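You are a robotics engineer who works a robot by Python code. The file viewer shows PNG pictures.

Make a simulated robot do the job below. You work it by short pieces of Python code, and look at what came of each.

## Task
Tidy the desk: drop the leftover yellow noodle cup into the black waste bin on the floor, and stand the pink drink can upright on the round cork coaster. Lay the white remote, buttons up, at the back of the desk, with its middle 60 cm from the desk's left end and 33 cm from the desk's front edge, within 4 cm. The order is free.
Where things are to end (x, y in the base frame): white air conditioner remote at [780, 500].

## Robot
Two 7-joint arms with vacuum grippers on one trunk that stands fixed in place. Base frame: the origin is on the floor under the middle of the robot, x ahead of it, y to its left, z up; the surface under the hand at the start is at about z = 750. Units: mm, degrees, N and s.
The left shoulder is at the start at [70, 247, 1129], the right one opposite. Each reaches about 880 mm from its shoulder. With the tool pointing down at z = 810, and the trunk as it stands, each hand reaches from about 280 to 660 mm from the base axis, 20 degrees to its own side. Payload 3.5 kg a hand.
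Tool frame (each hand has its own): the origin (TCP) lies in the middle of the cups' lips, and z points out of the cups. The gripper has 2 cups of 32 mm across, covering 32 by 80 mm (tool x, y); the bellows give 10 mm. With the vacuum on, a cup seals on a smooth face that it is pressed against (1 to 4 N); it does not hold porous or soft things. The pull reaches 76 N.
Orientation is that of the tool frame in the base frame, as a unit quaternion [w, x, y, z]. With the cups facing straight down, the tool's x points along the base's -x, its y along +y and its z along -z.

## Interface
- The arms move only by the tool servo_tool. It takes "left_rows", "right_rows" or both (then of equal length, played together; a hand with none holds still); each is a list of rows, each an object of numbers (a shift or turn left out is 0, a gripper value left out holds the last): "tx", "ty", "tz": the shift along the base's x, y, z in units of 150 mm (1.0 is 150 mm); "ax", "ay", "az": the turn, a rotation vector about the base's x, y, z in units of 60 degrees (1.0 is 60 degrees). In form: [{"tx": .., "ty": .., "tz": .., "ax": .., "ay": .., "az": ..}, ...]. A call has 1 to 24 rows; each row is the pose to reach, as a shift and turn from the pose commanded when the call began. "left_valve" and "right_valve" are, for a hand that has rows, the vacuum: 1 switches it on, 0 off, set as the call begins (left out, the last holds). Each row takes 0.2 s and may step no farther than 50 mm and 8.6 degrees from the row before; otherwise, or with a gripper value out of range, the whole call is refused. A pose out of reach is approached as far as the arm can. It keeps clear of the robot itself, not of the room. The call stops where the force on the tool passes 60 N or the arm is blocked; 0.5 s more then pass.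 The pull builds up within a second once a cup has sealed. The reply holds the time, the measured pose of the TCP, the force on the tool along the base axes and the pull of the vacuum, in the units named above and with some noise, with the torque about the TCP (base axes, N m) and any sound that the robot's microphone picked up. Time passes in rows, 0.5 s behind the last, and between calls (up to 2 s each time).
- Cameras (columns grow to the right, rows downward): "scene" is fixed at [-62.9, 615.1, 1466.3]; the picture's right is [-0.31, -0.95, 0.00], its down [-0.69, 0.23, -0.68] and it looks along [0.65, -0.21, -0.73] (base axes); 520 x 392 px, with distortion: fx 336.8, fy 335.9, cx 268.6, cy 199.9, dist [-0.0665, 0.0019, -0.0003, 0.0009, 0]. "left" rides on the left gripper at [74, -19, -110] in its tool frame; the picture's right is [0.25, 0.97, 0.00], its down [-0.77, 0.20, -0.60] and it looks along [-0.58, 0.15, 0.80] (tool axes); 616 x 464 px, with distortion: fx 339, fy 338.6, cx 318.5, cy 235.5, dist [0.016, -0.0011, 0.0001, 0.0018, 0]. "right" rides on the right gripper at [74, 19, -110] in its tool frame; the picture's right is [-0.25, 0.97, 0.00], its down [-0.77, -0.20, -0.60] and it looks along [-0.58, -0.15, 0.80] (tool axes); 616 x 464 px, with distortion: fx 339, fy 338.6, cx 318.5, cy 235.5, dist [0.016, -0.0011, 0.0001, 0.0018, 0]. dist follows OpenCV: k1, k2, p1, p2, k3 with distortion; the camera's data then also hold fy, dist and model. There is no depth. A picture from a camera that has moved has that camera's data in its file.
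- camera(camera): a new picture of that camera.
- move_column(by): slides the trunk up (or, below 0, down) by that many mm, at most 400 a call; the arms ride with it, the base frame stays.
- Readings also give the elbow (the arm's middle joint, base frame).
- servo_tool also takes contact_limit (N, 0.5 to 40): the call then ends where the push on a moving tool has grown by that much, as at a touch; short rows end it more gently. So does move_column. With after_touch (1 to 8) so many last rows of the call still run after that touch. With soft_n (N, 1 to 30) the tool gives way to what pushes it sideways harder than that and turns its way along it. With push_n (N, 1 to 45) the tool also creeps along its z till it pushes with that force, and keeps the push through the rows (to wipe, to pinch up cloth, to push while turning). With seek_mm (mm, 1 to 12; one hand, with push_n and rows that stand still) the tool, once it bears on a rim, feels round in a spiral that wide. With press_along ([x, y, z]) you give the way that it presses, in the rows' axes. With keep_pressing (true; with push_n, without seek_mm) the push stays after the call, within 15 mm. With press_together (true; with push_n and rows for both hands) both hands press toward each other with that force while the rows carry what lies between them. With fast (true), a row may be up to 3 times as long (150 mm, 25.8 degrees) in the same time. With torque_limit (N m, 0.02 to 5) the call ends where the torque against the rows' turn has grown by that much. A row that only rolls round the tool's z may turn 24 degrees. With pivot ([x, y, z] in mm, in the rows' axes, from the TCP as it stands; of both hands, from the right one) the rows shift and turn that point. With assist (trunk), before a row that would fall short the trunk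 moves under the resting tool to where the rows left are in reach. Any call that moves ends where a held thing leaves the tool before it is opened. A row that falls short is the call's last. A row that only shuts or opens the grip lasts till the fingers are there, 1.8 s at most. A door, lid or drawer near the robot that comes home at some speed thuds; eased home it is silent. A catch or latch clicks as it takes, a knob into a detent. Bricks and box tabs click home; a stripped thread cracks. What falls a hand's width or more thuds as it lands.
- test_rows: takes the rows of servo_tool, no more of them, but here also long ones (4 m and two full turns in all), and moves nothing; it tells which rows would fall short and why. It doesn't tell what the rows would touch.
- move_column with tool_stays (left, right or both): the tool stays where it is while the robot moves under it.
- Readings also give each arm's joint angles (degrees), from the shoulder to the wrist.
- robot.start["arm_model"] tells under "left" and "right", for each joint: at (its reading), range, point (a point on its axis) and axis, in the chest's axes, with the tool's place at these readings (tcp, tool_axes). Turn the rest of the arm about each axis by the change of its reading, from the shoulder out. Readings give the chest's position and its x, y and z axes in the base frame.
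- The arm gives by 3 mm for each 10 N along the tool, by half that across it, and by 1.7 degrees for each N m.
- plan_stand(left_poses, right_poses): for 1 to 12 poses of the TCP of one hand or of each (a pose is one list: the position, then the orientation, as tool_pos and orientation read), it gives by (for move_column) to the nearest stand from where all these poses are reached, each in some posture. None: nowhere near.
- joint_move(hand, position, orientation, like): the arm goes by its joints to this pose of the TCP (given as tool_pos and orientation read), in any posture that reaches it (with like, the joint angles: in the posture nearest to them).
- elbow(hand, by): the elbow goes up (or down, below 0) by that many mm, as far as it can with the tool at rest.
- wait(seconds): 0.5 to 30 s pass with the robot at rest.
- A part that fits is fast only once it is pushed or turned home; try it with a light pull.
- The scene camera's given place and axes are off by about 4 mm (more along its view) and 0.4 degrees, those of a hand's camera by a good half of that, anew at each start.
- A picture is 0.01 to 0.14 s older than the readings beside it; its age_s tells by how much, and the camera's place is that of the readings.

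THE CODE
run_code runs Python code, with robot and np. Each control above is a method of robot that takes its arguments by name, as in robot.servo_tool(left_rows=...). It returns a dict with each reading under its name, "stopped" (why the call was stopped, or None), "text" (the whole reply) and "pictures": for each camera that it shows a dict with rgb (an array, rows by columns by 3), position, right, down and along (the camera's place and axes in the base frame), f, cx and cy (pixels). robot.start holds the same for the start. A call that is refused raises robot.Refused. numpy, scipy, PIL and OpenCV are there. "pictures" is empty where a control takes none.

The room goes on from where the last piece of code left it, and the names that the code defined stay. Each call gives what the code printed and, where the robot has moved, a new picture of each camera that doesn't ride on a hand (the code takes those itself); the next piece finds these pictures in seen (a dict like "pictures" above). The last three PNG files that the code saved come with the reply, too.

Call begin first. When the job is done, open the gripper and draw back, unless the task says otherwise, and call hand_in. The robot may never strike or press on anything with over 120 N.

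Request:
begin()

```text
The code runs in /workdir/runs/start0.
clock: 0.0
left_tool_pos: [374.8, 512.9, 1072.7]
left_orientation: [0.0, 0.001, 1.0, 0.0]
left_contact_force: [0.0, 0.2, -0.8]
left_torque: [-0.01, 0.0, 0.01]
left_pull: 0.0
left_joint angles: [146.5, -2.9, -66.9, 112.9, -47.0, -44.2, -25.8]
left_elbow: [278.2, 256.3, 1420.1]
right_tool_pos: [457.9, 4.0, 1050.2]
right_orientation: [0.0, -0.001, 1.0, 0.0]
right_contact_force: [-1.4, -0.2, -0.2]
right_torque: [0.0, 0.0, -0.03]
right_pull: 0.0
right_joint angles: [151.5, -7.1, 41.0, 103.2, 20.5, -48.6, 24.0]
right_elbow: [257.5, -181.1, 1426.2]
trunk travel left (down, up): [-625.0, 215.0]
chest position: [-0.9, 0.2, 1128.1]
chest axes: [[1.0, -0.0002, -0.0001], [0.0002, 1.0, -0.0002], [0.0001, 0.0002, 1.0]]
at 0 s; pictures: scene
```

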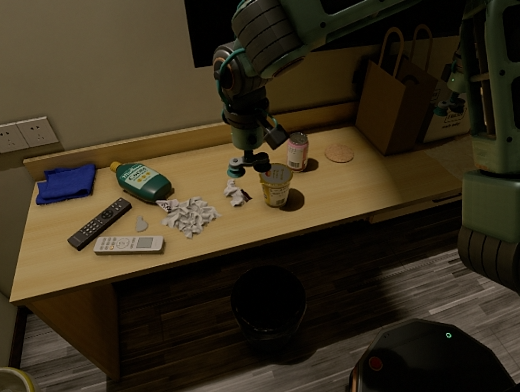

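```python
from PIL import Image
import cv2, json
print(robot.start.keys())
print(robot.start['arm_model'])
def save(p,name,scale=2,crop=None):
    im=Image.fromarray(p['rgb'])
    if crop: im=im.crop(crop)
    im=im.resize((int(im.width*scale),int(im.height*scale)),Image.BICUBIC); im.save(name)
S=robot.camera(camera='scene')['pictures']['scene']
L=robot.camera(camera='left')['pictures']['left']
R=robot.camera(camera='right')['pictures']['right']
for p in (S,L,R): print({k:v for k,v in p.items() if k!='rgb'})
save(S,'s.png',3);save(L,'l.png');save(R,'r.png')
```

```text
dict_keys(['stopped', 'text', 'clock', 'left_tool_pos', 'left_orientation', 'left_contact_force', 'left_torque', 'left_pull', 'left_joint angles', 'left_elbow', 'right_tool_pos', 'right_orientation', 'right_contact_force', 'right_torque', 'right_pull', 'right_joint angles', 'right_elbow', 'trunk travel left (down, up)', 'chest position', 'chest axes', 'pictures', 'arm_model'])
{'left': {'at': [146.47, -2.86, -66.89, 112.93, -46.98, -44.21, -25.84], 'range': [[-66.0, 170.0], [-23.0, 147.0], [-147.0, 147.0], [2.0, 144.0], [-84.0, 84.0], [-115.0, 115.0], [-172.0, 172.0]], 'point': [[69.9, 174.0, 0.1], [69.9, 246.5, 0.1], [129.0, 241.2, 89.3], [277.9, 257.2, 292.0], [326.1, 488.5, 188.6], [374.8, 512.1, 132.9], [374.8, 512.2, 77.9]], 'axis': [[0.0, -1.0, -0.0002], [-0.8336, -0.0001, 0.5523], [-0.5516, 0.05, -0.8326], [-0.7559, 0.392, 0.5244], [0.6454, 0.3118, 0.6973], [0.4354, -0.9002, -0.0005], [0.0002, -0.0005, 1.0]], 'slides': [False, False, False, False, False, False, False], 'tcp': [374.8, 512.2, -57.1], 'tool_axes': [[-1.0, 0.0004, 0.0002], [0.0004, 1.0, 0.0005], [-0.0002, 0.0005, -1.0]]}, 'right': {'at': [151.5, -7.08, 40.97, 103.24, 20.45, -48.6, 24.02], 'range': [[-66.0, 170.0], [-23.0, 147.0], [-147.0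, 147.0], [2.0, 144.0], [-84.0, 84.0], [-115.0, 115.0], [-172.0, 172.0]], 'point': [[69.9, -174.4, 0.1], [69.9, -246.9, 0.0], [120.6, -233.7, 93.5], [258.4, -182.7, 298.2], [405.2, -19.3, 162.9], [458.5, 4.4, 111.5], [458.5, 4.4, 56.5]], 'axis': [[0.0, -1.0, -0.0002], [0.8788, 0.0001, -0.4771], [0.4735, 0.1232, 0.8722], [-0.6206, 0.7493, 0.2311], [-0.604, -0.2689, -0.7502], [0.4068, -0.9135, -0.0001], [0.0001, 0.0001, -1.0]], 'slides': [False, False, False, False, False, False, False], 'tcp': [458.5, 4.4, -78.5], 'tool_axes': [[-1.0, 0.0002, -0.0001], [0.0002, 1.0, 0.0001], [0.0001, 0.0001, -1.0]]}}
{'position': array([ -62.9,  615.1, 1466.3]), 'right': array([-0.3126, -0.9499,  0.    ]), 'down': array([-0.6939,  0.2284, -0.6828]), 'along': array([ 0.6486, -0.2135, -0.7306]), 'f': 336.8, 'cx': 268.6, 'cy': 199.9, 'fy': 335.9, 'dist': array([-0.0665,  0.0019, -0.0003,  0.0009,  0.    ]), 'model': 'radial', 'age_s': 0.04}
{'position': array([ 302. ,  493. , 1181.9]), 'right': array([-2.514e-01,  9.679e-01,  3.000e-04]), 'down': array([0.7716, 0.2002, 0.6039]), 'along': array([ 0.5844,  0.152 , -0.7971]), 'f': 339.0, 'cx': 318.5, 'cy': 235.5, 'fy': 338.6, 'dist': array([ 0.016 , -0.0011,  0.0001,  0.0018,  0.    ]), 'model': 'radial', 'age_s': 0.028}
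{'position': array([ 383.9,   24.3, 1159.8]), 'right': array([2.535e-01, 9.674e-01, 7.000e-04]), 'down': array([ 0.7704, -0.2023,  0.6046]), 'along': array([ 0.5851, -0.1527, -0.7965]), 'f': 339.0, 'cx': 318.5, 'cy': 235.5, 'fy': 338.6, 'dist': array([ 0.016 , -0.0011,  0.0001,  0.0018,  0.    ]), 'model': 'radial', 'age_s': 0.039}
at 0 s; pictures: s.png, l.png, r.png
```

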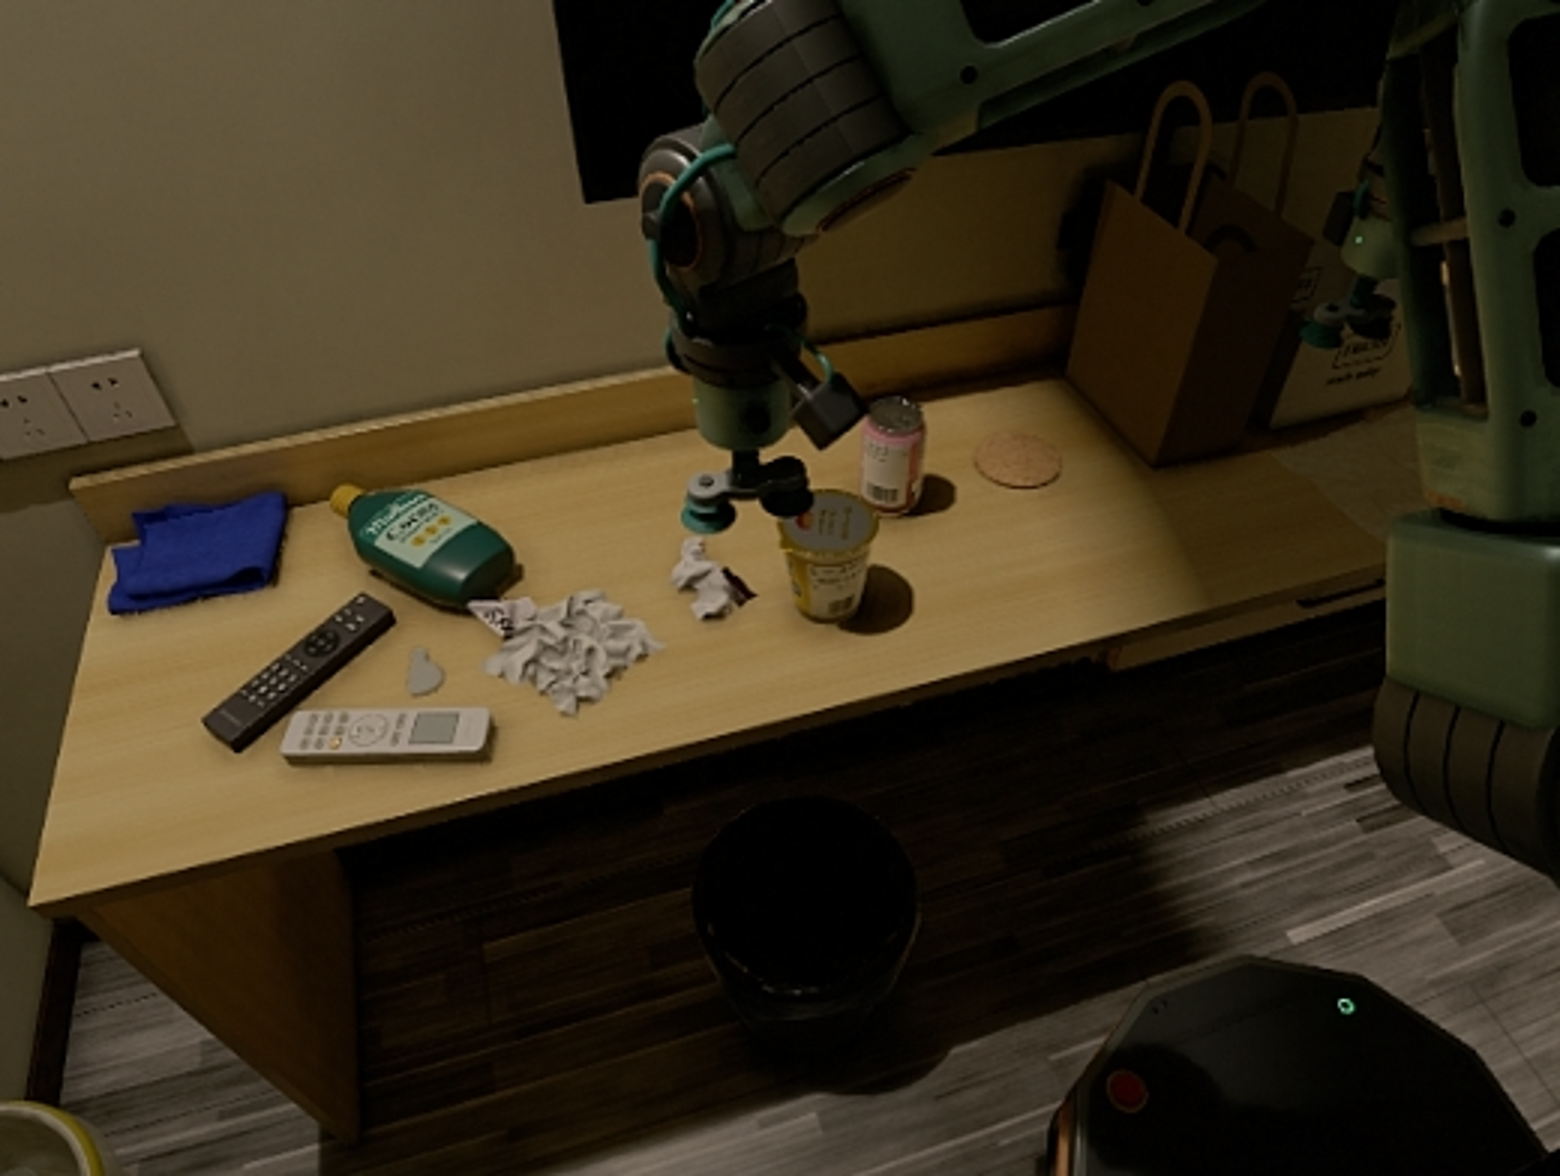

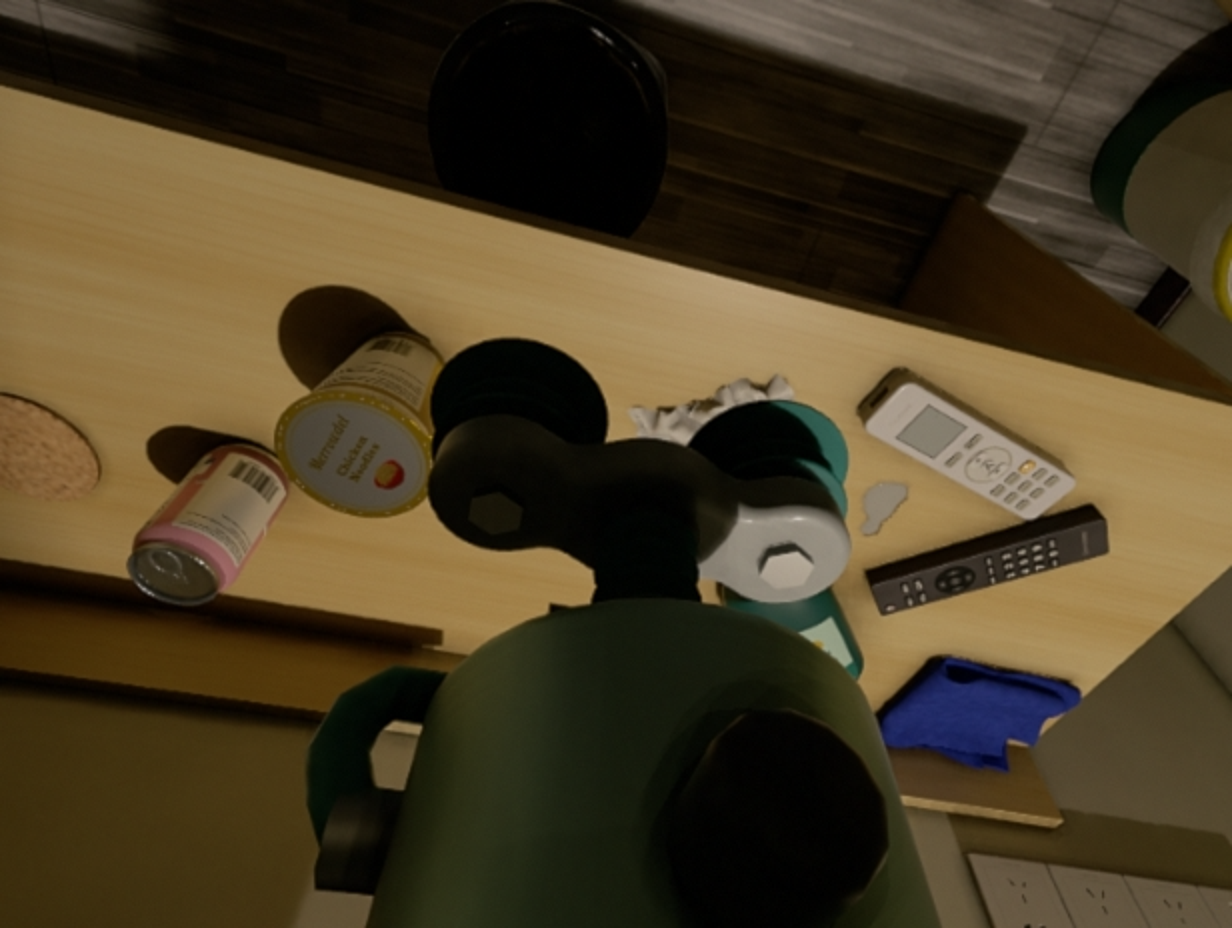

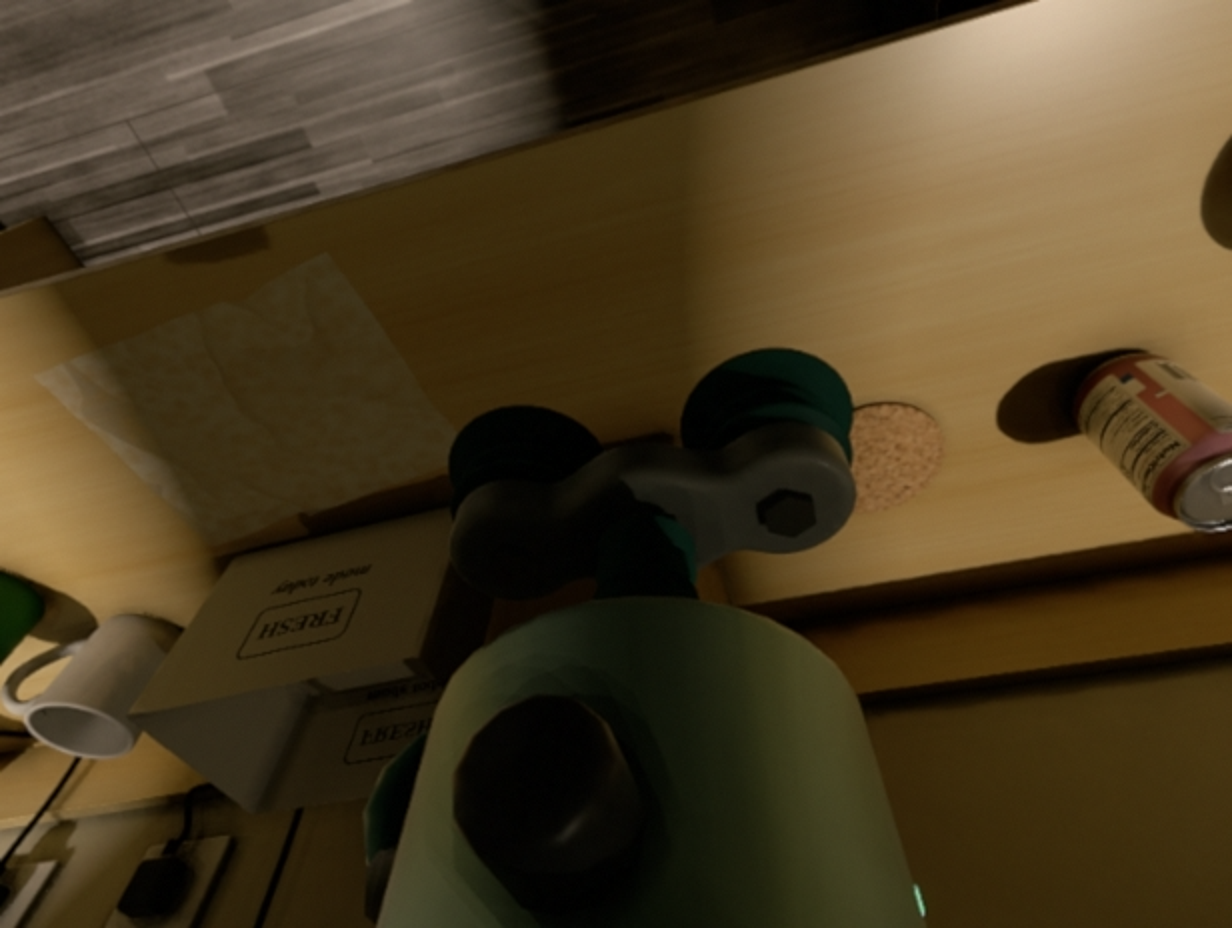

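```python
from scipy.spatial.transform import Rotation as Rot
def K(p): return np.array([[p['f'],0,p['cx']],[0,p['fy'],p['cy']],[0,0,1.]])
def ray(p,u,v):
    xy=cv2.undistortPoints(np.array([[[u,v]]],float),K(p),np.array(p['dist'],float))[0,0]
    d=p['right']*xy[0]+p['down']*xy[1]+p['along']; return np.array(p['position'],float),d/np.linalg.norm(d)
def onz(p,u,v,z):
    o,d=ray(p,u,v); return o+d*(z-o[2])/d[2]
def proj(p,X):
    X=np.atleast_2d(np.array(X,float))-p['position']
    Xc=np.stack([X@p['right'],X@p['down'],X@p['along']],1)
    return cv2.projectPoints(Xc,np.zeros(3),np.zeros(3),K(p),np.array(p['dist'],float))[0][:,0]
def tri(*obs):
    A=np.zeros((3,3));b=np.zeros(3);rs=[]
    for p,u,v in obs:
        o,d=ray(p,u,v);M=np.eye(3)-np.outer(d,d);A+=M;b+=M@o;rs.append((o,M))
    X=np.linalg.solve(A,b);return X.round(1),[round(float(np.linalg.norm(M@(X-o))),1) for o,M in rs]
np.set_printoptions(suppress=True,precision=1)
def s3(u,v): return (S,(u+.5)/3-.5,(v+.5)/3-.5)
def l2(u,v): return (L,(u+.5)/2-.5,(v+.5)/2-.5)
def r2(u,v): return (R,(u+.5)/2-.5,(v+.5)/2-.5)
print('cup top',tri(s3(829,521),l2(356,451)))
print('can top',tri(s3(895,414),l2(174,573),r2(1222,494)))
print('coaster',tri(s3(1018,459),r2(886,456)),onz(*s3(1018,459),753))
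print('remote screen',tri(s3(434,728),l2(931,431)))
print('remote wheel',tri(s3(368,729),l2(988,464)))
print('spot',tri(s3(425,675),l2(884,503)))
print('desk front',[onz(*s3(*a),750) for a in [(29,905),(700,737),(1380,565)]])
print('desk back',[onz(*s3(*a),750) for a in [(106,545),(640,440),(1060,377)]])
print('desk front L',[onz(*l2(*a),750) for a in [(0,86),(640,253),(1230,403)]])
for z in (250,300,350): print('bin',z,onz(*s3(805,897),z),onz(*l2(548,125),z))
print(proj(S,[780,500,750])*3)
save(S,'s.png',6,(200,110,380,240));
g=(255*(S['rgb']/255.)**0.45).astype(np.uint8);save({'rgb':g},'g.png',3)
g=(255*(L['rgb']/255.)**0.45).astype(np.uint8);save({'rgb':g},'gl.png',2)
```

```text
cup top (array([573.9, 386.4, 848.2]), [2.0, 2.0])
can top (array([695.4, 275.6, 861.6]), [4.8, 1.5, 3.9])
coaster (array([697.8, 122. , 765.6]), [5.8, 5.8]) [702.9 114.6 753. ]
remote screen (array([506.8, 759.1, 780.9]), [2.3, 2.3])
remote wheel (array([522. , 812.7, 782.1]), [2.3, 2.3])
spot (array([583. , 766. , 767.1]), [3.9, 3.9])
desk front [array([ 451.9, 1091.5,  750. ]), array([448.5, 543.9, 750. ]), array([ 436.9, -168.2,  750. ])]
desk back [array([ 882.9, 1088.3,  750. ]), array([872.6, 508.3, 750. ]), array([835.4,  -9.7, 750. ])]
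desk front L [array([448.2, 166.2, 750. ]), array([447.9, 532.6, 750. ]), array([448.7, 979. , 750. ])]
bin 250 [516.  427.1 250. ] [491.1 427.4 250. ]
bin 300 [492.2 434.8 300. ] [481.  430.9 300. ]
bin 350 [468.4 442.6 350. ] [470.8 434.4 350. ]
[[663.9 487.6]]
at 0 s; pictures: s.png, g.png, gl.png
```

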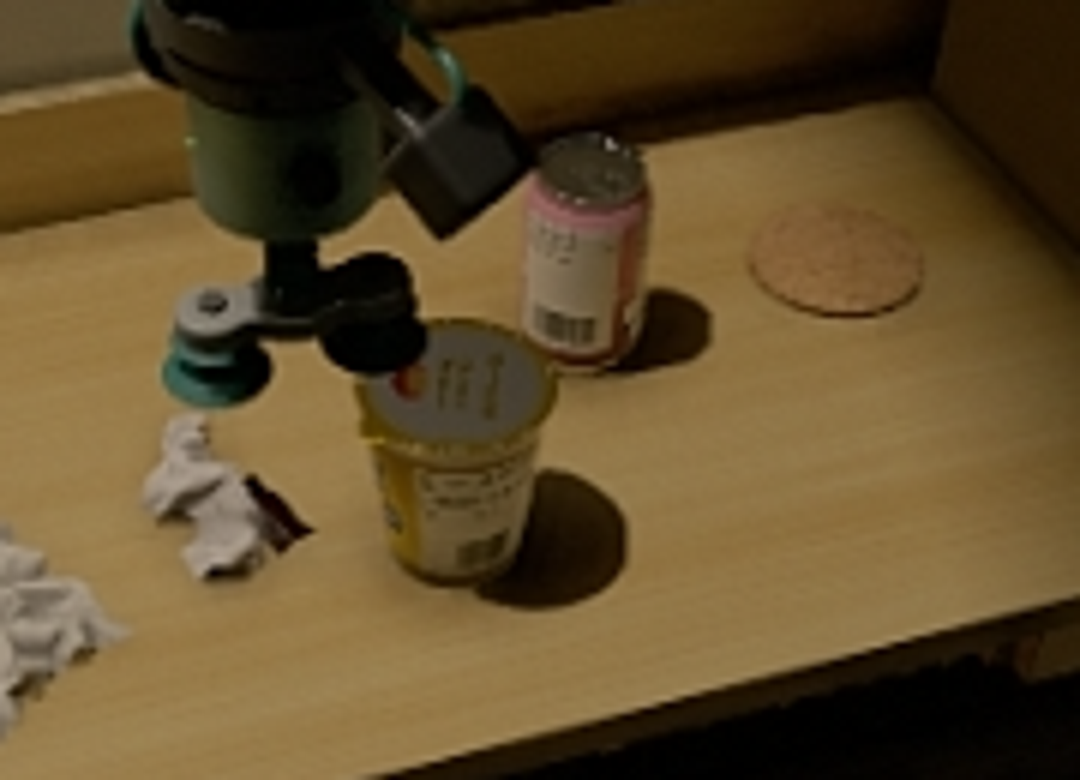

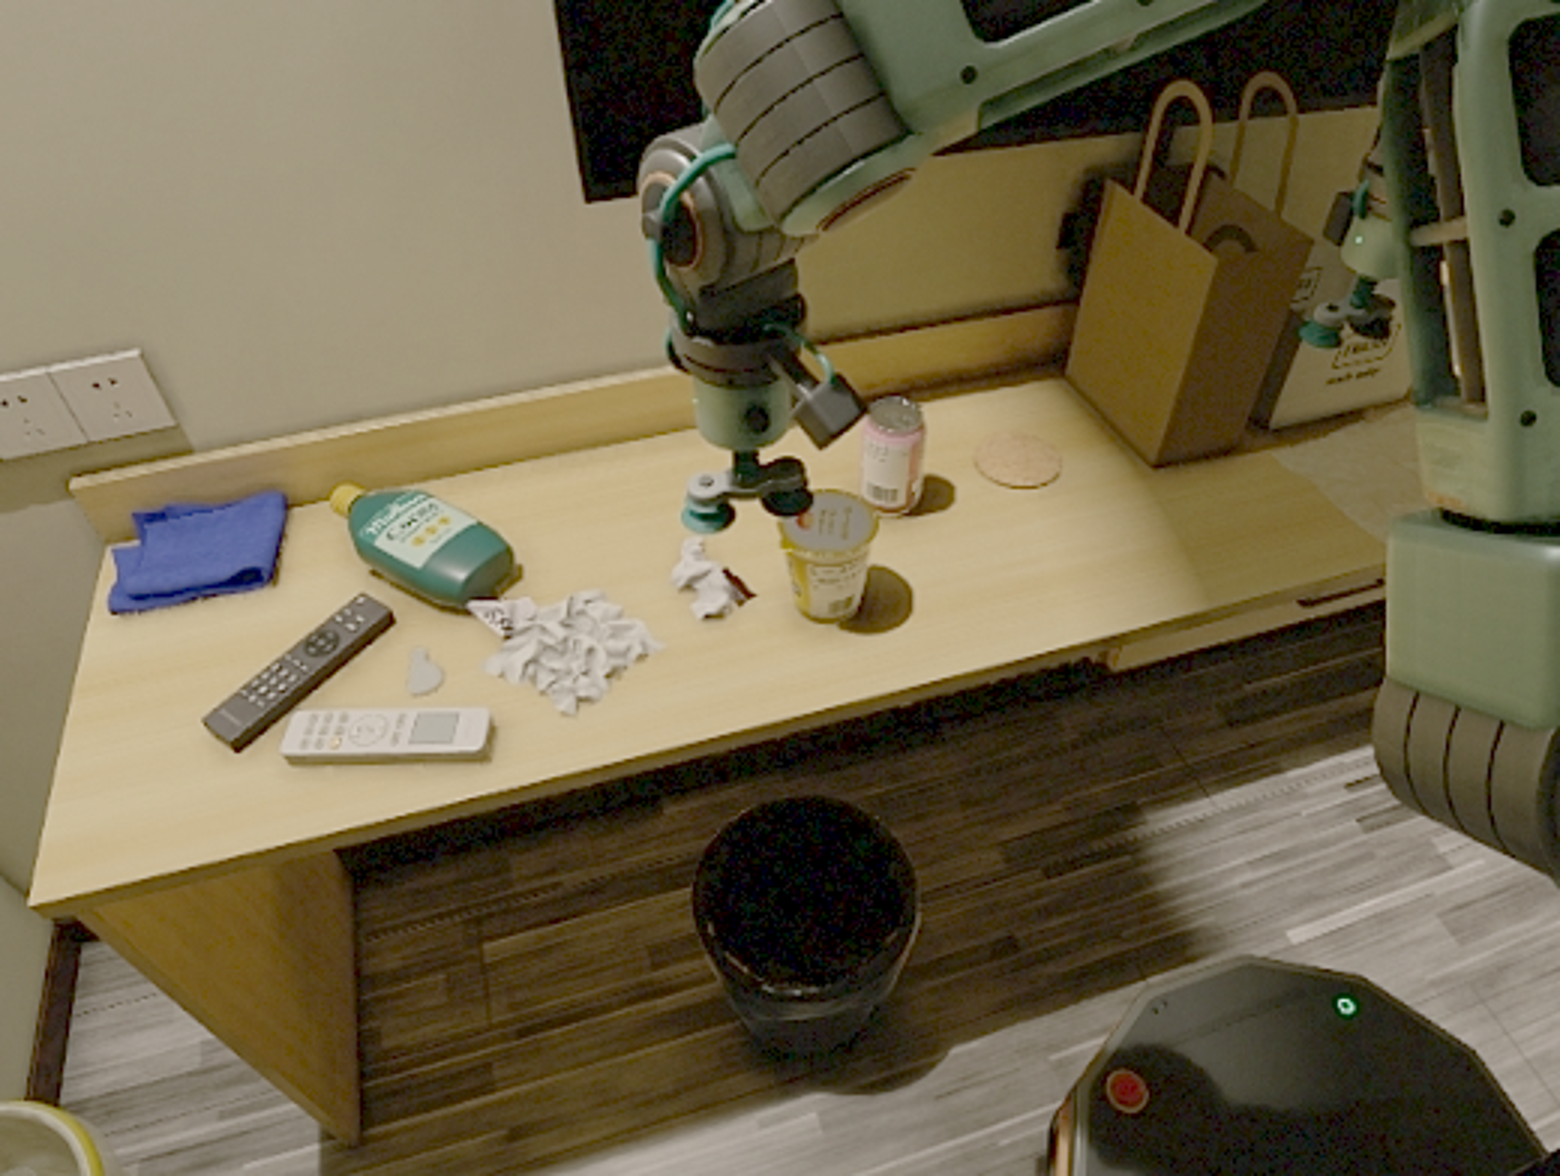

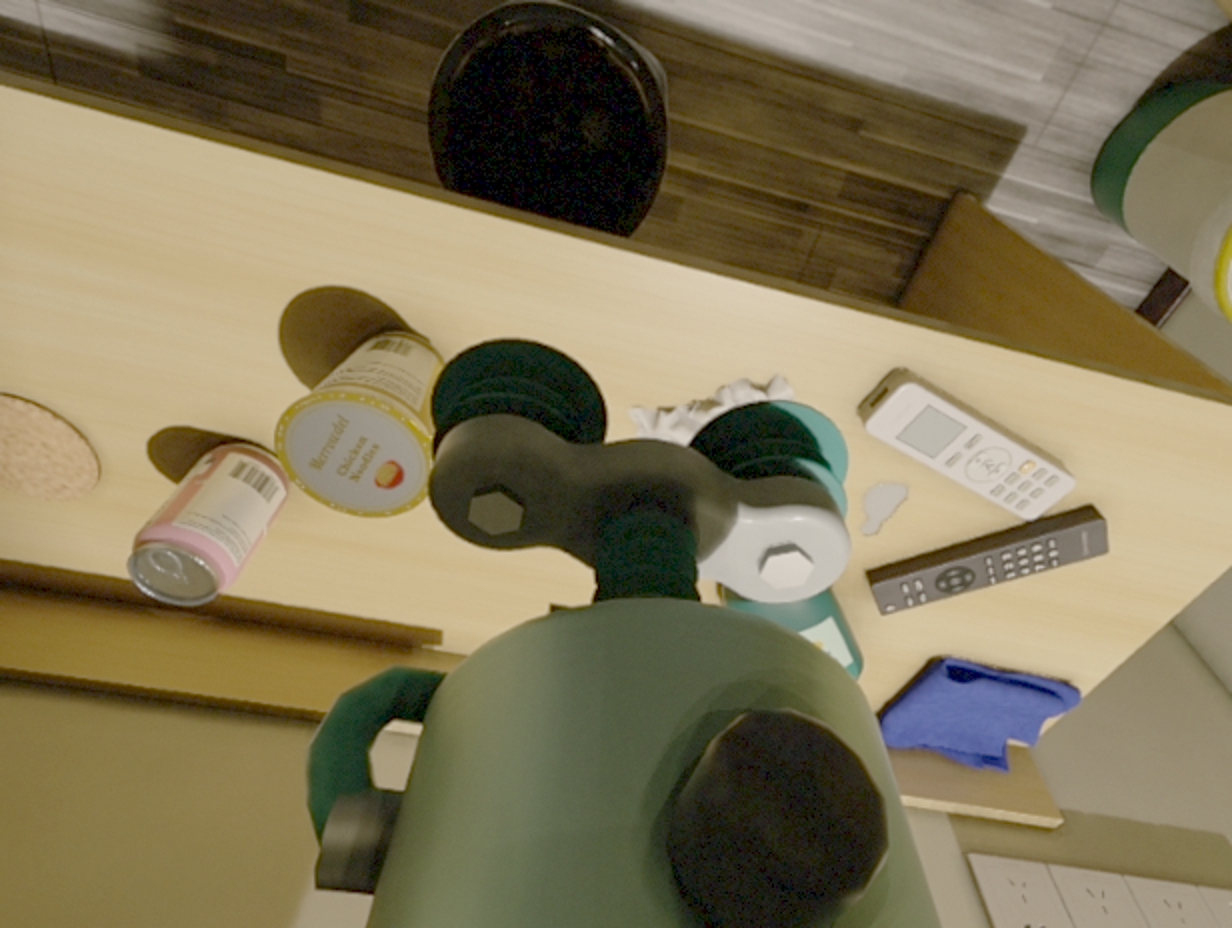

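```python
from scipy.optimize import least_squares
def fitcircle(obs,x0,fixz=None):
    def res(q):
        z=q[2] if fixz is None else fixz
        return [np.linalg.norm(onz(p,u,v,z)[:2]-q[:2])-q[3] for p,u,v in obs]
    r=least_squares(res,x0);return r.x,np.abs(r.fun).max()
obs=[s3(*a) for a in [(693,890),(715,835),(790,797),(870,820),(917,900),(895,955),(810,1000),(730,965)]]+[l2(*a) for a in [(429,120),(445,55),(520,3),(600,20),(660,100),(665,160),(635,230),(442,185)]]
print(fitcircle(obs,[470,435,340,120]))
def quat(Rm):
    q=Rot.from_matrix(Rm).as_quat();return [float(q[3]),float(q[0]),float(q[1]),float(q[2])]
def mat(q): return Rot.from_quat([q[1],q[2],q[3],q[0]]).as_matrix()
R0=np.diag([-1.,1,-1])
def rz(a): return Rot.from_euler('z',a,degrees=True).as_matrix()
def ry(a): return Rot.from_euler('y',a,degrees=True).as_matrix()
def rx(a): return Rot.from_euler('x',a,degrees=True).as_matrix()
def P(p,Rm): return [float(x) for x in p]+quat(Rm)
for name,p,Rm in [('cup',(574,386,848),R0),('can',(675,276,865),rz(-90)@R0),('coaster',(680,122,870),rz(-90)@R0),('remote',(500,736,775),rz(-15)@R0),('remote2',(507,759,775),rz(-15)@R0),
   ('tgt',(720,479,775),rz(-70)@R0),('tgt2',(705,473,775),rz(-70)@R0),('tgt3',(695,470,775),rz(-70)@R0),('bin',(440,435,400),R0)]:
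    try:
        r=robot.plan_stand(left_poses=[P(p,Rm)]);print(name,r.get('text'))
    except Exception as e: print(name,e)
```

```text
(array([500.3, 434.5, 303.8, 138.5]), np.float64(7.9279937952945545))
cup by: 0.0
can by: 0.0
coaster by: 0.0
remote by: -100.0
remote2 by: None
tgt by: None
tgt2 by: None
tgt3 by: None
bin by: -200.0
at 0 s; pictures: scene
```

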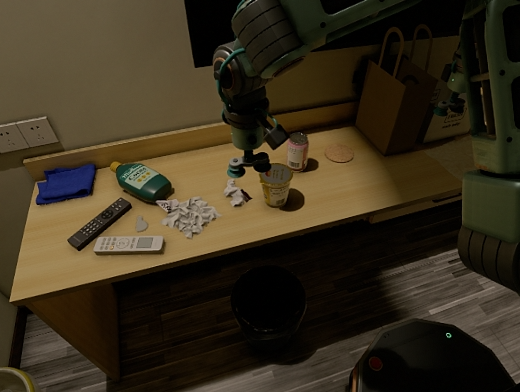

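```python
last=robot.wait(seconds=0.5)
def show(r,h='left'):
    print('t',r['clock'],'stop',r['stopped'],'pos',r[h+'_tool_pos'],'q',r[h+'_orientation'],'F',r[h+'_contact_force'],'T',r[h+'_torque'],'pull',r[h+'_pull'],'J',r[h+'_joint angles'],'elb',r[h+'_elbow'],'chest',r['chest position'])
    for ln in r['text'].split('\n'):
        if not any(ln.startswith(k) for k in ('left_','right_','clock','trunk','chest')): print('   >',ln)
def cur(h='left'): return np.array(last[h+'_tool_pos'],float),mat(last[h+'_orientation'])
def mkrows(h,pos,Rm,step=30,astep=6):
    p,Rc=cur(h)
    d=np.array(pos,float)-p if pos is not None else np.zeros(3)
    w=Rot.from_matrix(Rm@Rc.T).as_rotvec(degrees=True) if Rm is not None else np.zeros(3)
    n=int(max(1,np.ceil(np.linalg.norm(d)/step),np.ceil(np.linalg.norm(w)/astep)))
    n=min(n,24)
    return [dict(zip(('tx','ty','tz','ax','ay','az'),[float(x) for x in np.r_[d/150,w/60]*(i+1)/n])) for i in range(n)]
def move(pos=None,Rm=None,h='left',step=30,astep=6,quiet=False,**kw):
    global last
    rows=mkrows(h,pos,Rm,step,astep)
    last=robot.servo_tool(**{h+'_rows':rows},**kw)
    if not quiet: show(last,h)
    return last
def rel(d,h='left',**kw): return move(cur(h)[0]+np.array(d,float),None,h,**kw)
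def test(pos=None,Rm=None,h='left'):
    r=robot.test_rows(**{h+'_rows':mkrows(h,pos,Rm)});print(r['text'])
def cam(c='left'): return robot.camera(camera=c)['pictures'][c]
def gam(p,g=0.5): return {**p,'rgb':(255*(p['rgb']/255.)**g).astype(np.uint8)}
test((574,400,960),R0)
move((574,400,960),R0); A=cam(); save(A,'a.png')
test((690,300,950),R0)
move((690,300,950),R0); B=cam(); save(B,'b.png')
```

```text
every row is in reach
t 2.9 stop None pos [574.5, 399.6, 958.3] q [-0.001, 0.001, 1.0, 0.0] F [0.6, -0.1, 0.9] T [-0.01, 0.01, -0.01] pull 0.1 J [129.1, -2.8, -38.1, 88.5, -41.2, -40.3, 4.9] elb [361.8, 246.8, 1337.3] chest [-1.3, 0.1, 1128.1]
   > left joints allow a turn about the tool's z of: [190.0, -220.0]
every row is in reach
t 4.6 stop None pos [689.8, 299.8, 950.2] q [-0.002, 0.0, 1.0, 0.0] F [0.0, -0.7, -0.6] T [0.0, 0.01, -0.02] pull 0.0 J [118.3, -0.9, -21.2, 58.5, -35.9, -56.5, 21.4] elb [397.5, 252.6, 1272.1] chest [-0.6, -0.0, 1128.1]
   > left joints allow a turn about the tool's z of: [230.0, -240.0]
at 5 s; pictures: scene, a.png, b.png
```

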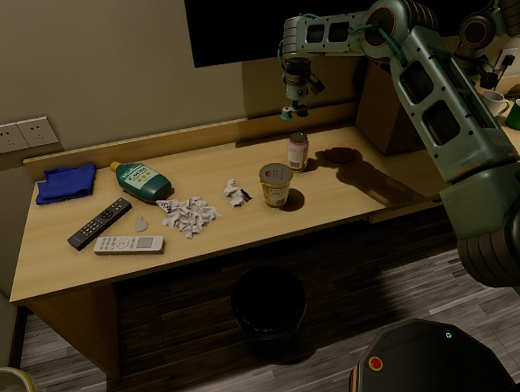

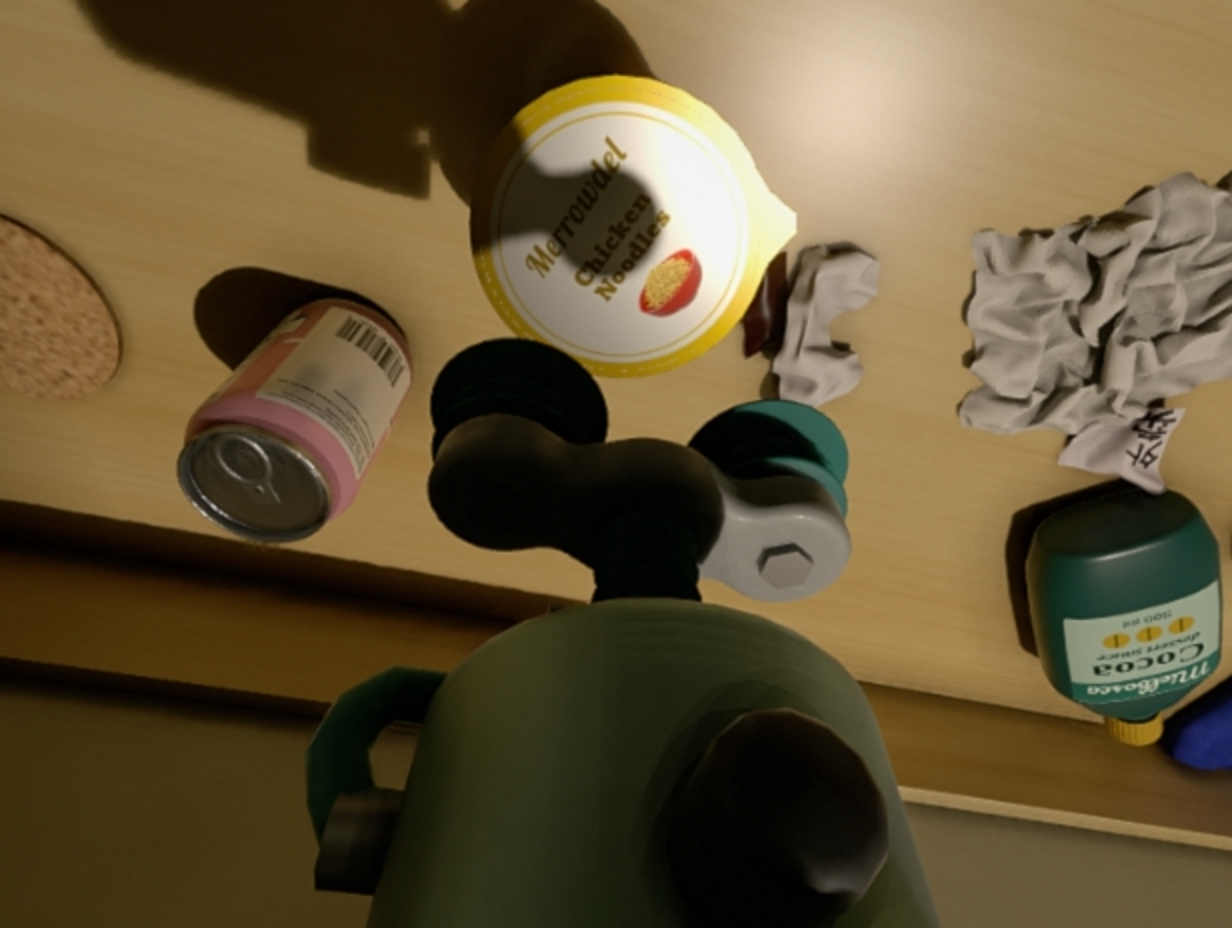

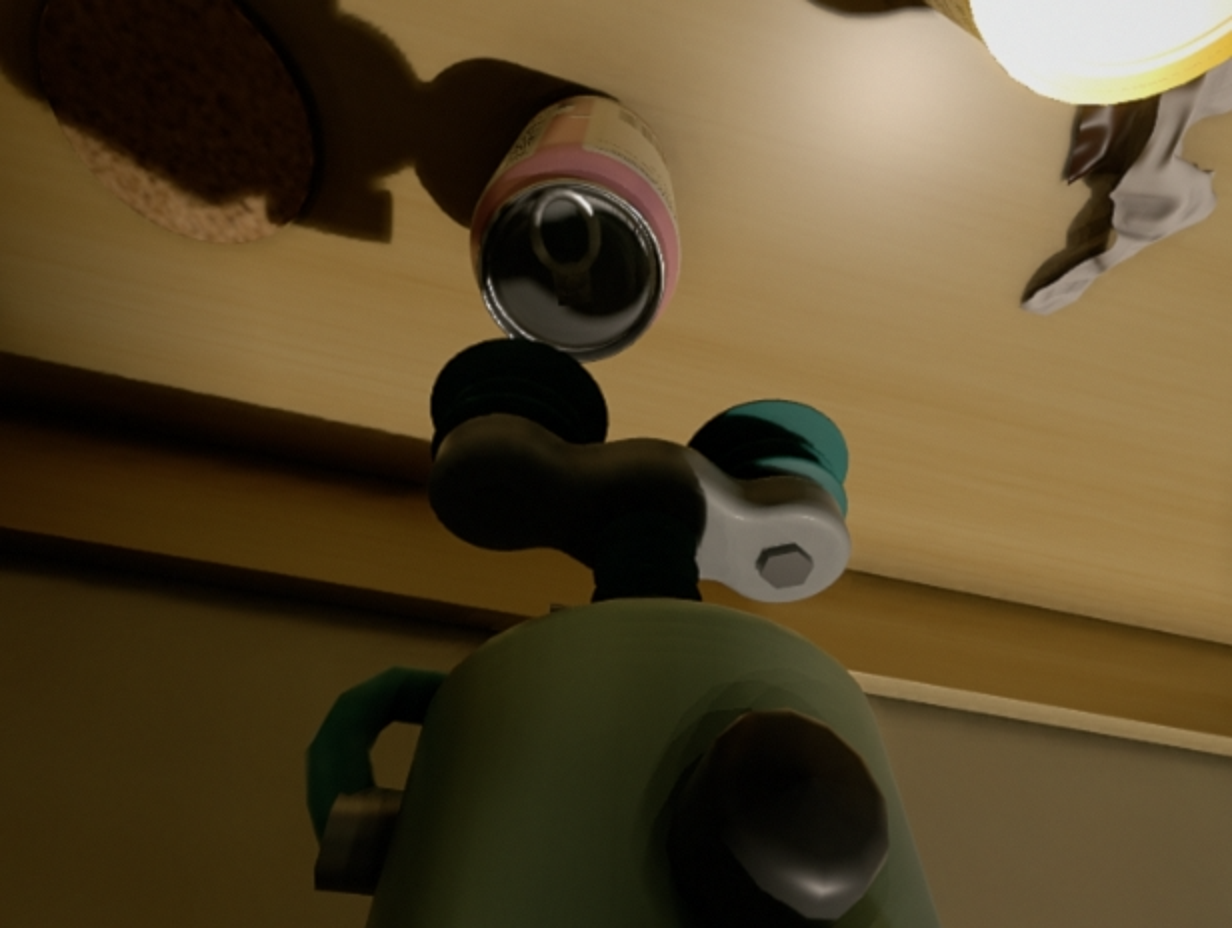

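```python
def o2(p,pts): return [(p,(u+.5)/2-.5,(v+.5)/2-.5) for u,v in pts]
can=o2(A,[(178,470),(195,436),(235,425),(290,443),(331,492),(318,530),(275,542),(215,520)])+o2(B,[(480,262),(500,205),(565,179),(630,205),(666,270),(650,325),(595,361),(510,335)])+o2(L,[(128,565),(160,541),(219,580),(190,605)])
print('can',fitcircle(can,[695,276,862,27]))
cup=o2(A,[(470,230),(492,150),(550,92),(620,75),(690,96),(755,295),(700,355),(630,378),(500,315)])+o2(L,[(276,440),(300,401),(350,387),(410,408),(375,516),(310,495)])
print('cup',fitcircle(cup,[574,386,848,47]))
co=o2(A,[(0,214),(70,258),(120,340),(100,388),(50,400)])+o2(B,[(38,50),(65,135),(140,215),(230,244),(300,212),(314,150),(285,60)])+o2(L,[(0,394),(60,413),(100,465),(60,500)])
print('coaster',fitcircle(co,[700,118,754,48]),fitcircle(co,[700,118,754,48],754))
save(gam(B),'b.png',6,(220,40,360,190))
```

```text
can (array([693.9, 280.9, 865.2,  28. ]), np.float64(3.086674060999396))
cup (array([572.9, 394. , 854.1,  47.4]), np.float64(1.9467766256513457))
coaster (array([713.2, 116. , 753.3,  51. ]), np.float64(1.693395694464094)) (array([712.7, 116.4, 786.2,  51. ]), np.float64(1.9118087037691325))
at 5 s; pictures: b.png
```

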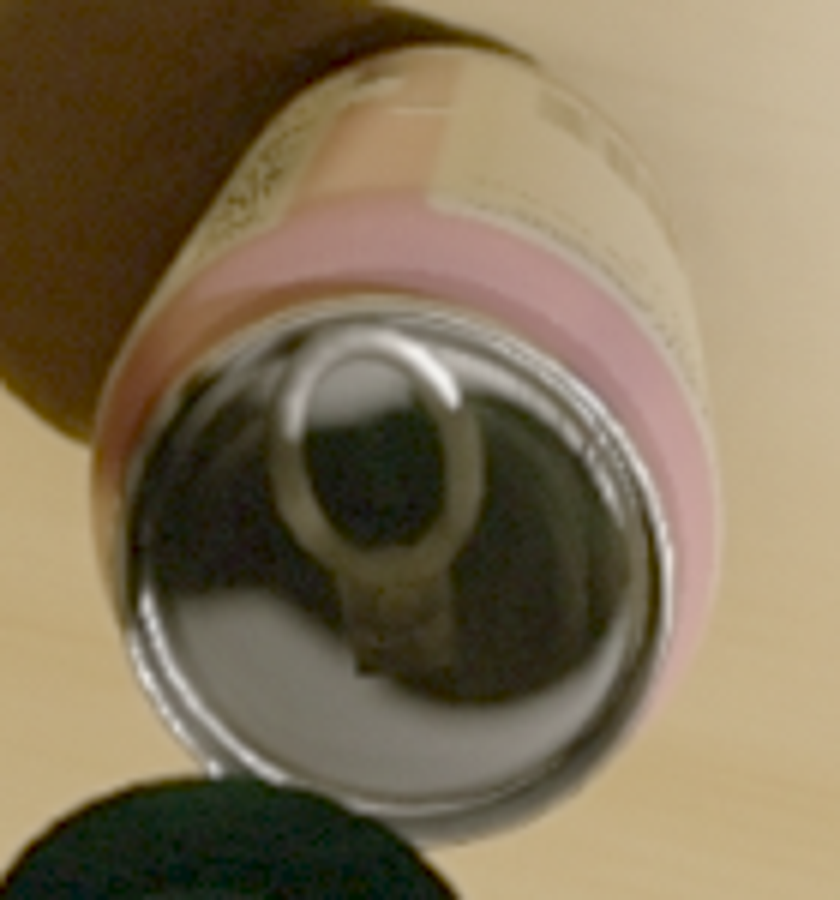

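```python
print('bag',[onz(*s3(*a),750) for a in [(1157,465),(1066,376),(1243,447)]])
Rc=rz(-90)@R0
test((670,281,940),Rc)
move((670,281,940),Rc); C=cam(); save(gam(C,.7),'a.png')
test((680,160,940),Rc)
move((680,160,940),Rc); D=cam(); save(gam(D,.7),'b.png')
```

```text
bag [array([648.6, -32.2, 750. ]), array([835.1, -17.9, 750. ]), array([ 646.5, -146.1,  750. ])]
every row is in reach
t 8.1 stop None pos [670.1, 280.4, 939.2] q [0.001, 0.706, 0.708, -0.002] F [0.2, 0.4, 0.1] T [0.0, 0.0, 0.0] pull 0.0 J [112.9, -9.8, -44.5, 57.0, -66.5, -40.7, -46.6] elb [406.3, 211.1, 1245.0] chest [-0.8, -0.0, 1127.6]
   > left joints allow a turn about the tool's z of: [130.0, -320.0]
every row is in reach
t 9.6 stop None pos [680.4, 160.5, 941.7] q [0.0, 0.706, 0.708, 0.0] F [-0.1, -0.2, 0.0] T [-0.01, -0.03, -0.01] pull 0.1 J [113.0, -16.6, -34.5, 51.2, -63.5, -46.7, -34.6] elb [399.3, 162.3, 1242.2] chest [-0.7, -0.0, 1127.6]
   > left joints allow a turn about the tool's z of: [150.0, -310.0]
at 10 s; pictures: scene, a.png, b.png
```

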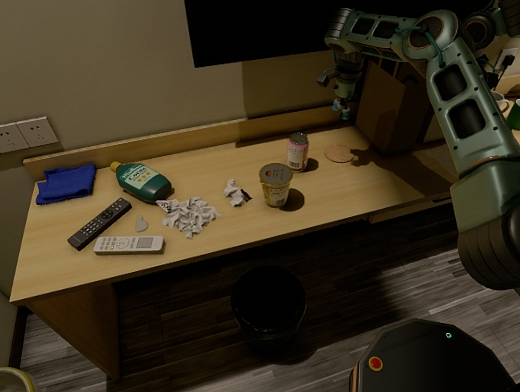

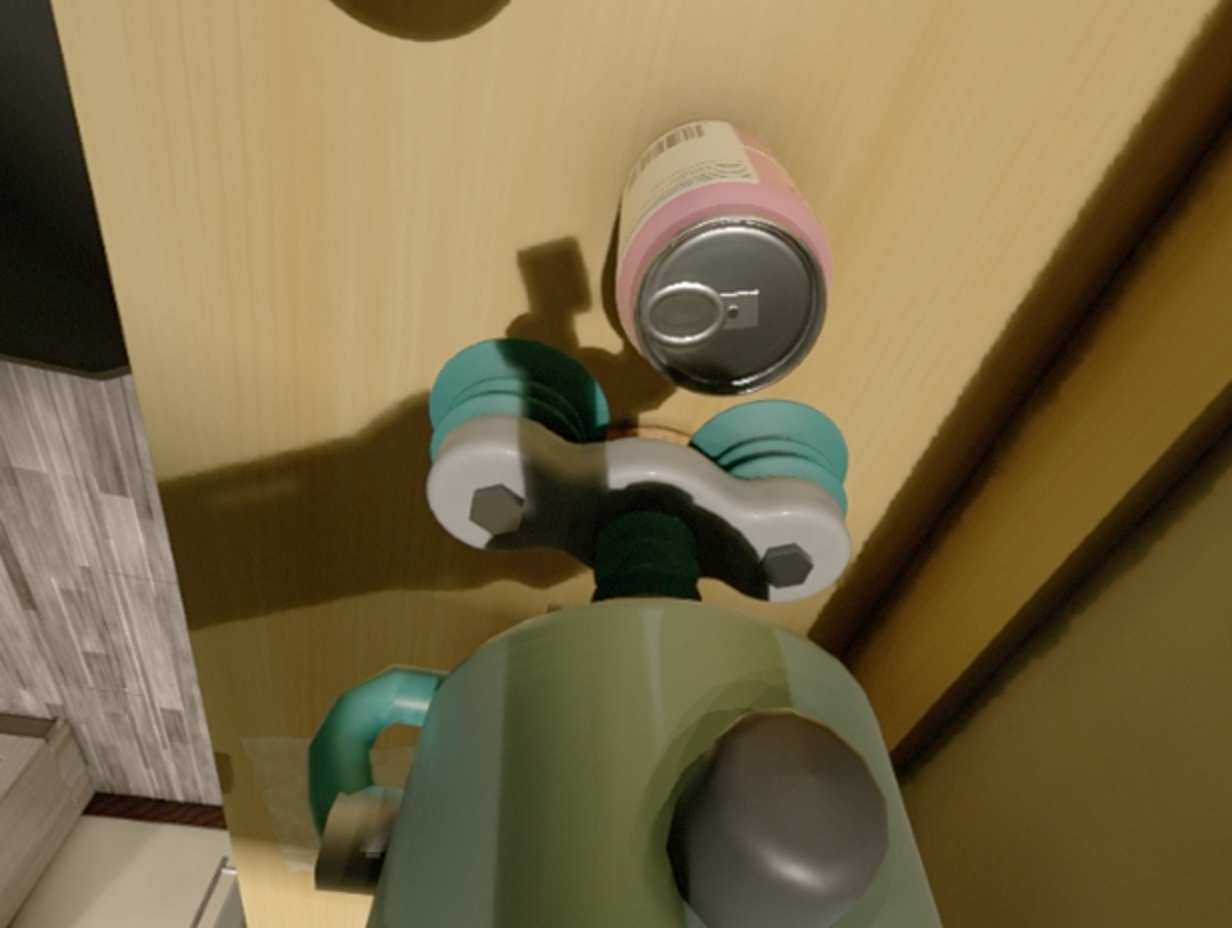

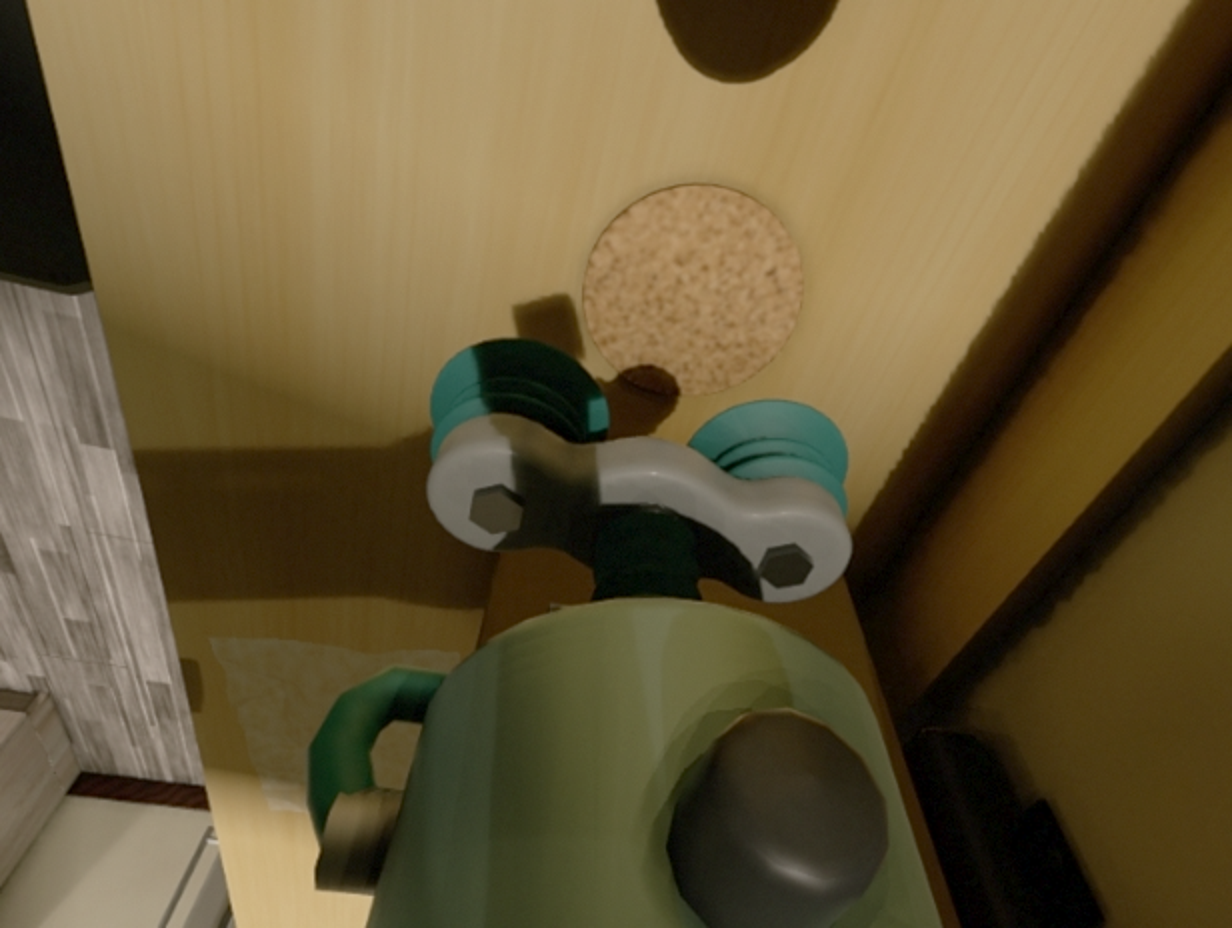

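```python
canC=o2(C,[(634,310),(655,255),(700,222),(740,217),(800,240),(827,300),(800,365),(735,395),(665,370)])
coD=o2(D,[(583,295),(605,228),(690,183),(770,208),(803,280),(775,355),(700,395),(610,365)])
print(fitcircle(can+canC,[695,276,862,27]), fitcircle(can[8:16]+canC,[695,276,862,27]))
for z in (862,865,868): print(z,fitcircle(canC,[695,276,862,27],z),fitcircle(can[8:16],[695,276,862,27],z))
print(fitcircle(co+coD,[700,118,754,48]),fitcircle(coD,[700,118,754,48],754),fitcircle(co[5:12],[700,118,754,48],754))
im=cv2.resize(gam(D,.7)['rgb'],None,fx=2,fy=2,interpolation=cv2.INTER_CUBIC)
p,Rm=cur()
for s in (-24,24):
    pts=[p+Rm@np.array([16*np.cos(t),s+16*np.sin(t),0]) for t in np.linspace(0,6.28,40)]
    for u,v in proj(D,pts): cv2.circle(im,(int(u*2+.5),int(v*2+.5)),1,(255,0,0),-1)
Image.fromarray(im[300:640,380:900]).resize((1040,680)).save('a.png')
```

```text
(array([697.2, 280.2, 862.2,  28.3]), np.float64(3.6663459761214945)) (array([698.2, 281.2, 861. ,  28.2]), np.float64(2.0738495999200524))
862 (array([699.5, 281.2, 862. ,  27.9]), np.float64(1.2363257127577967)) (array([696. , 281.8, 861.9,  28.2]), np.float64(0.6132199769143689))
865 (array([698.7, 282.4, 862. ,  27.4]), np.float64(1.216473444955998)) (array([694.8, 281.8, 853.2,  27.7]), np.float64(0.6039723639364389))
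868 (array([697.9, 283.6, 870.1,  27. ]), np.float64(1.1966016253708602)) (array([  693.6,   281.8, -2562.4,    27.3]), np.float64(0.5947295453262953))
(array([716. , 116. , 750.8,  50.9]), np.float64(3.960566821795382)) (array([717.4, 119.8, 754.5,  50.8]), np.float64(0.707792021526636)) (array([ 713.1,  116.6, -282.6,   51.1]), np.float64(0.48776818275930367))
at 10 s; pictures: a.png
```

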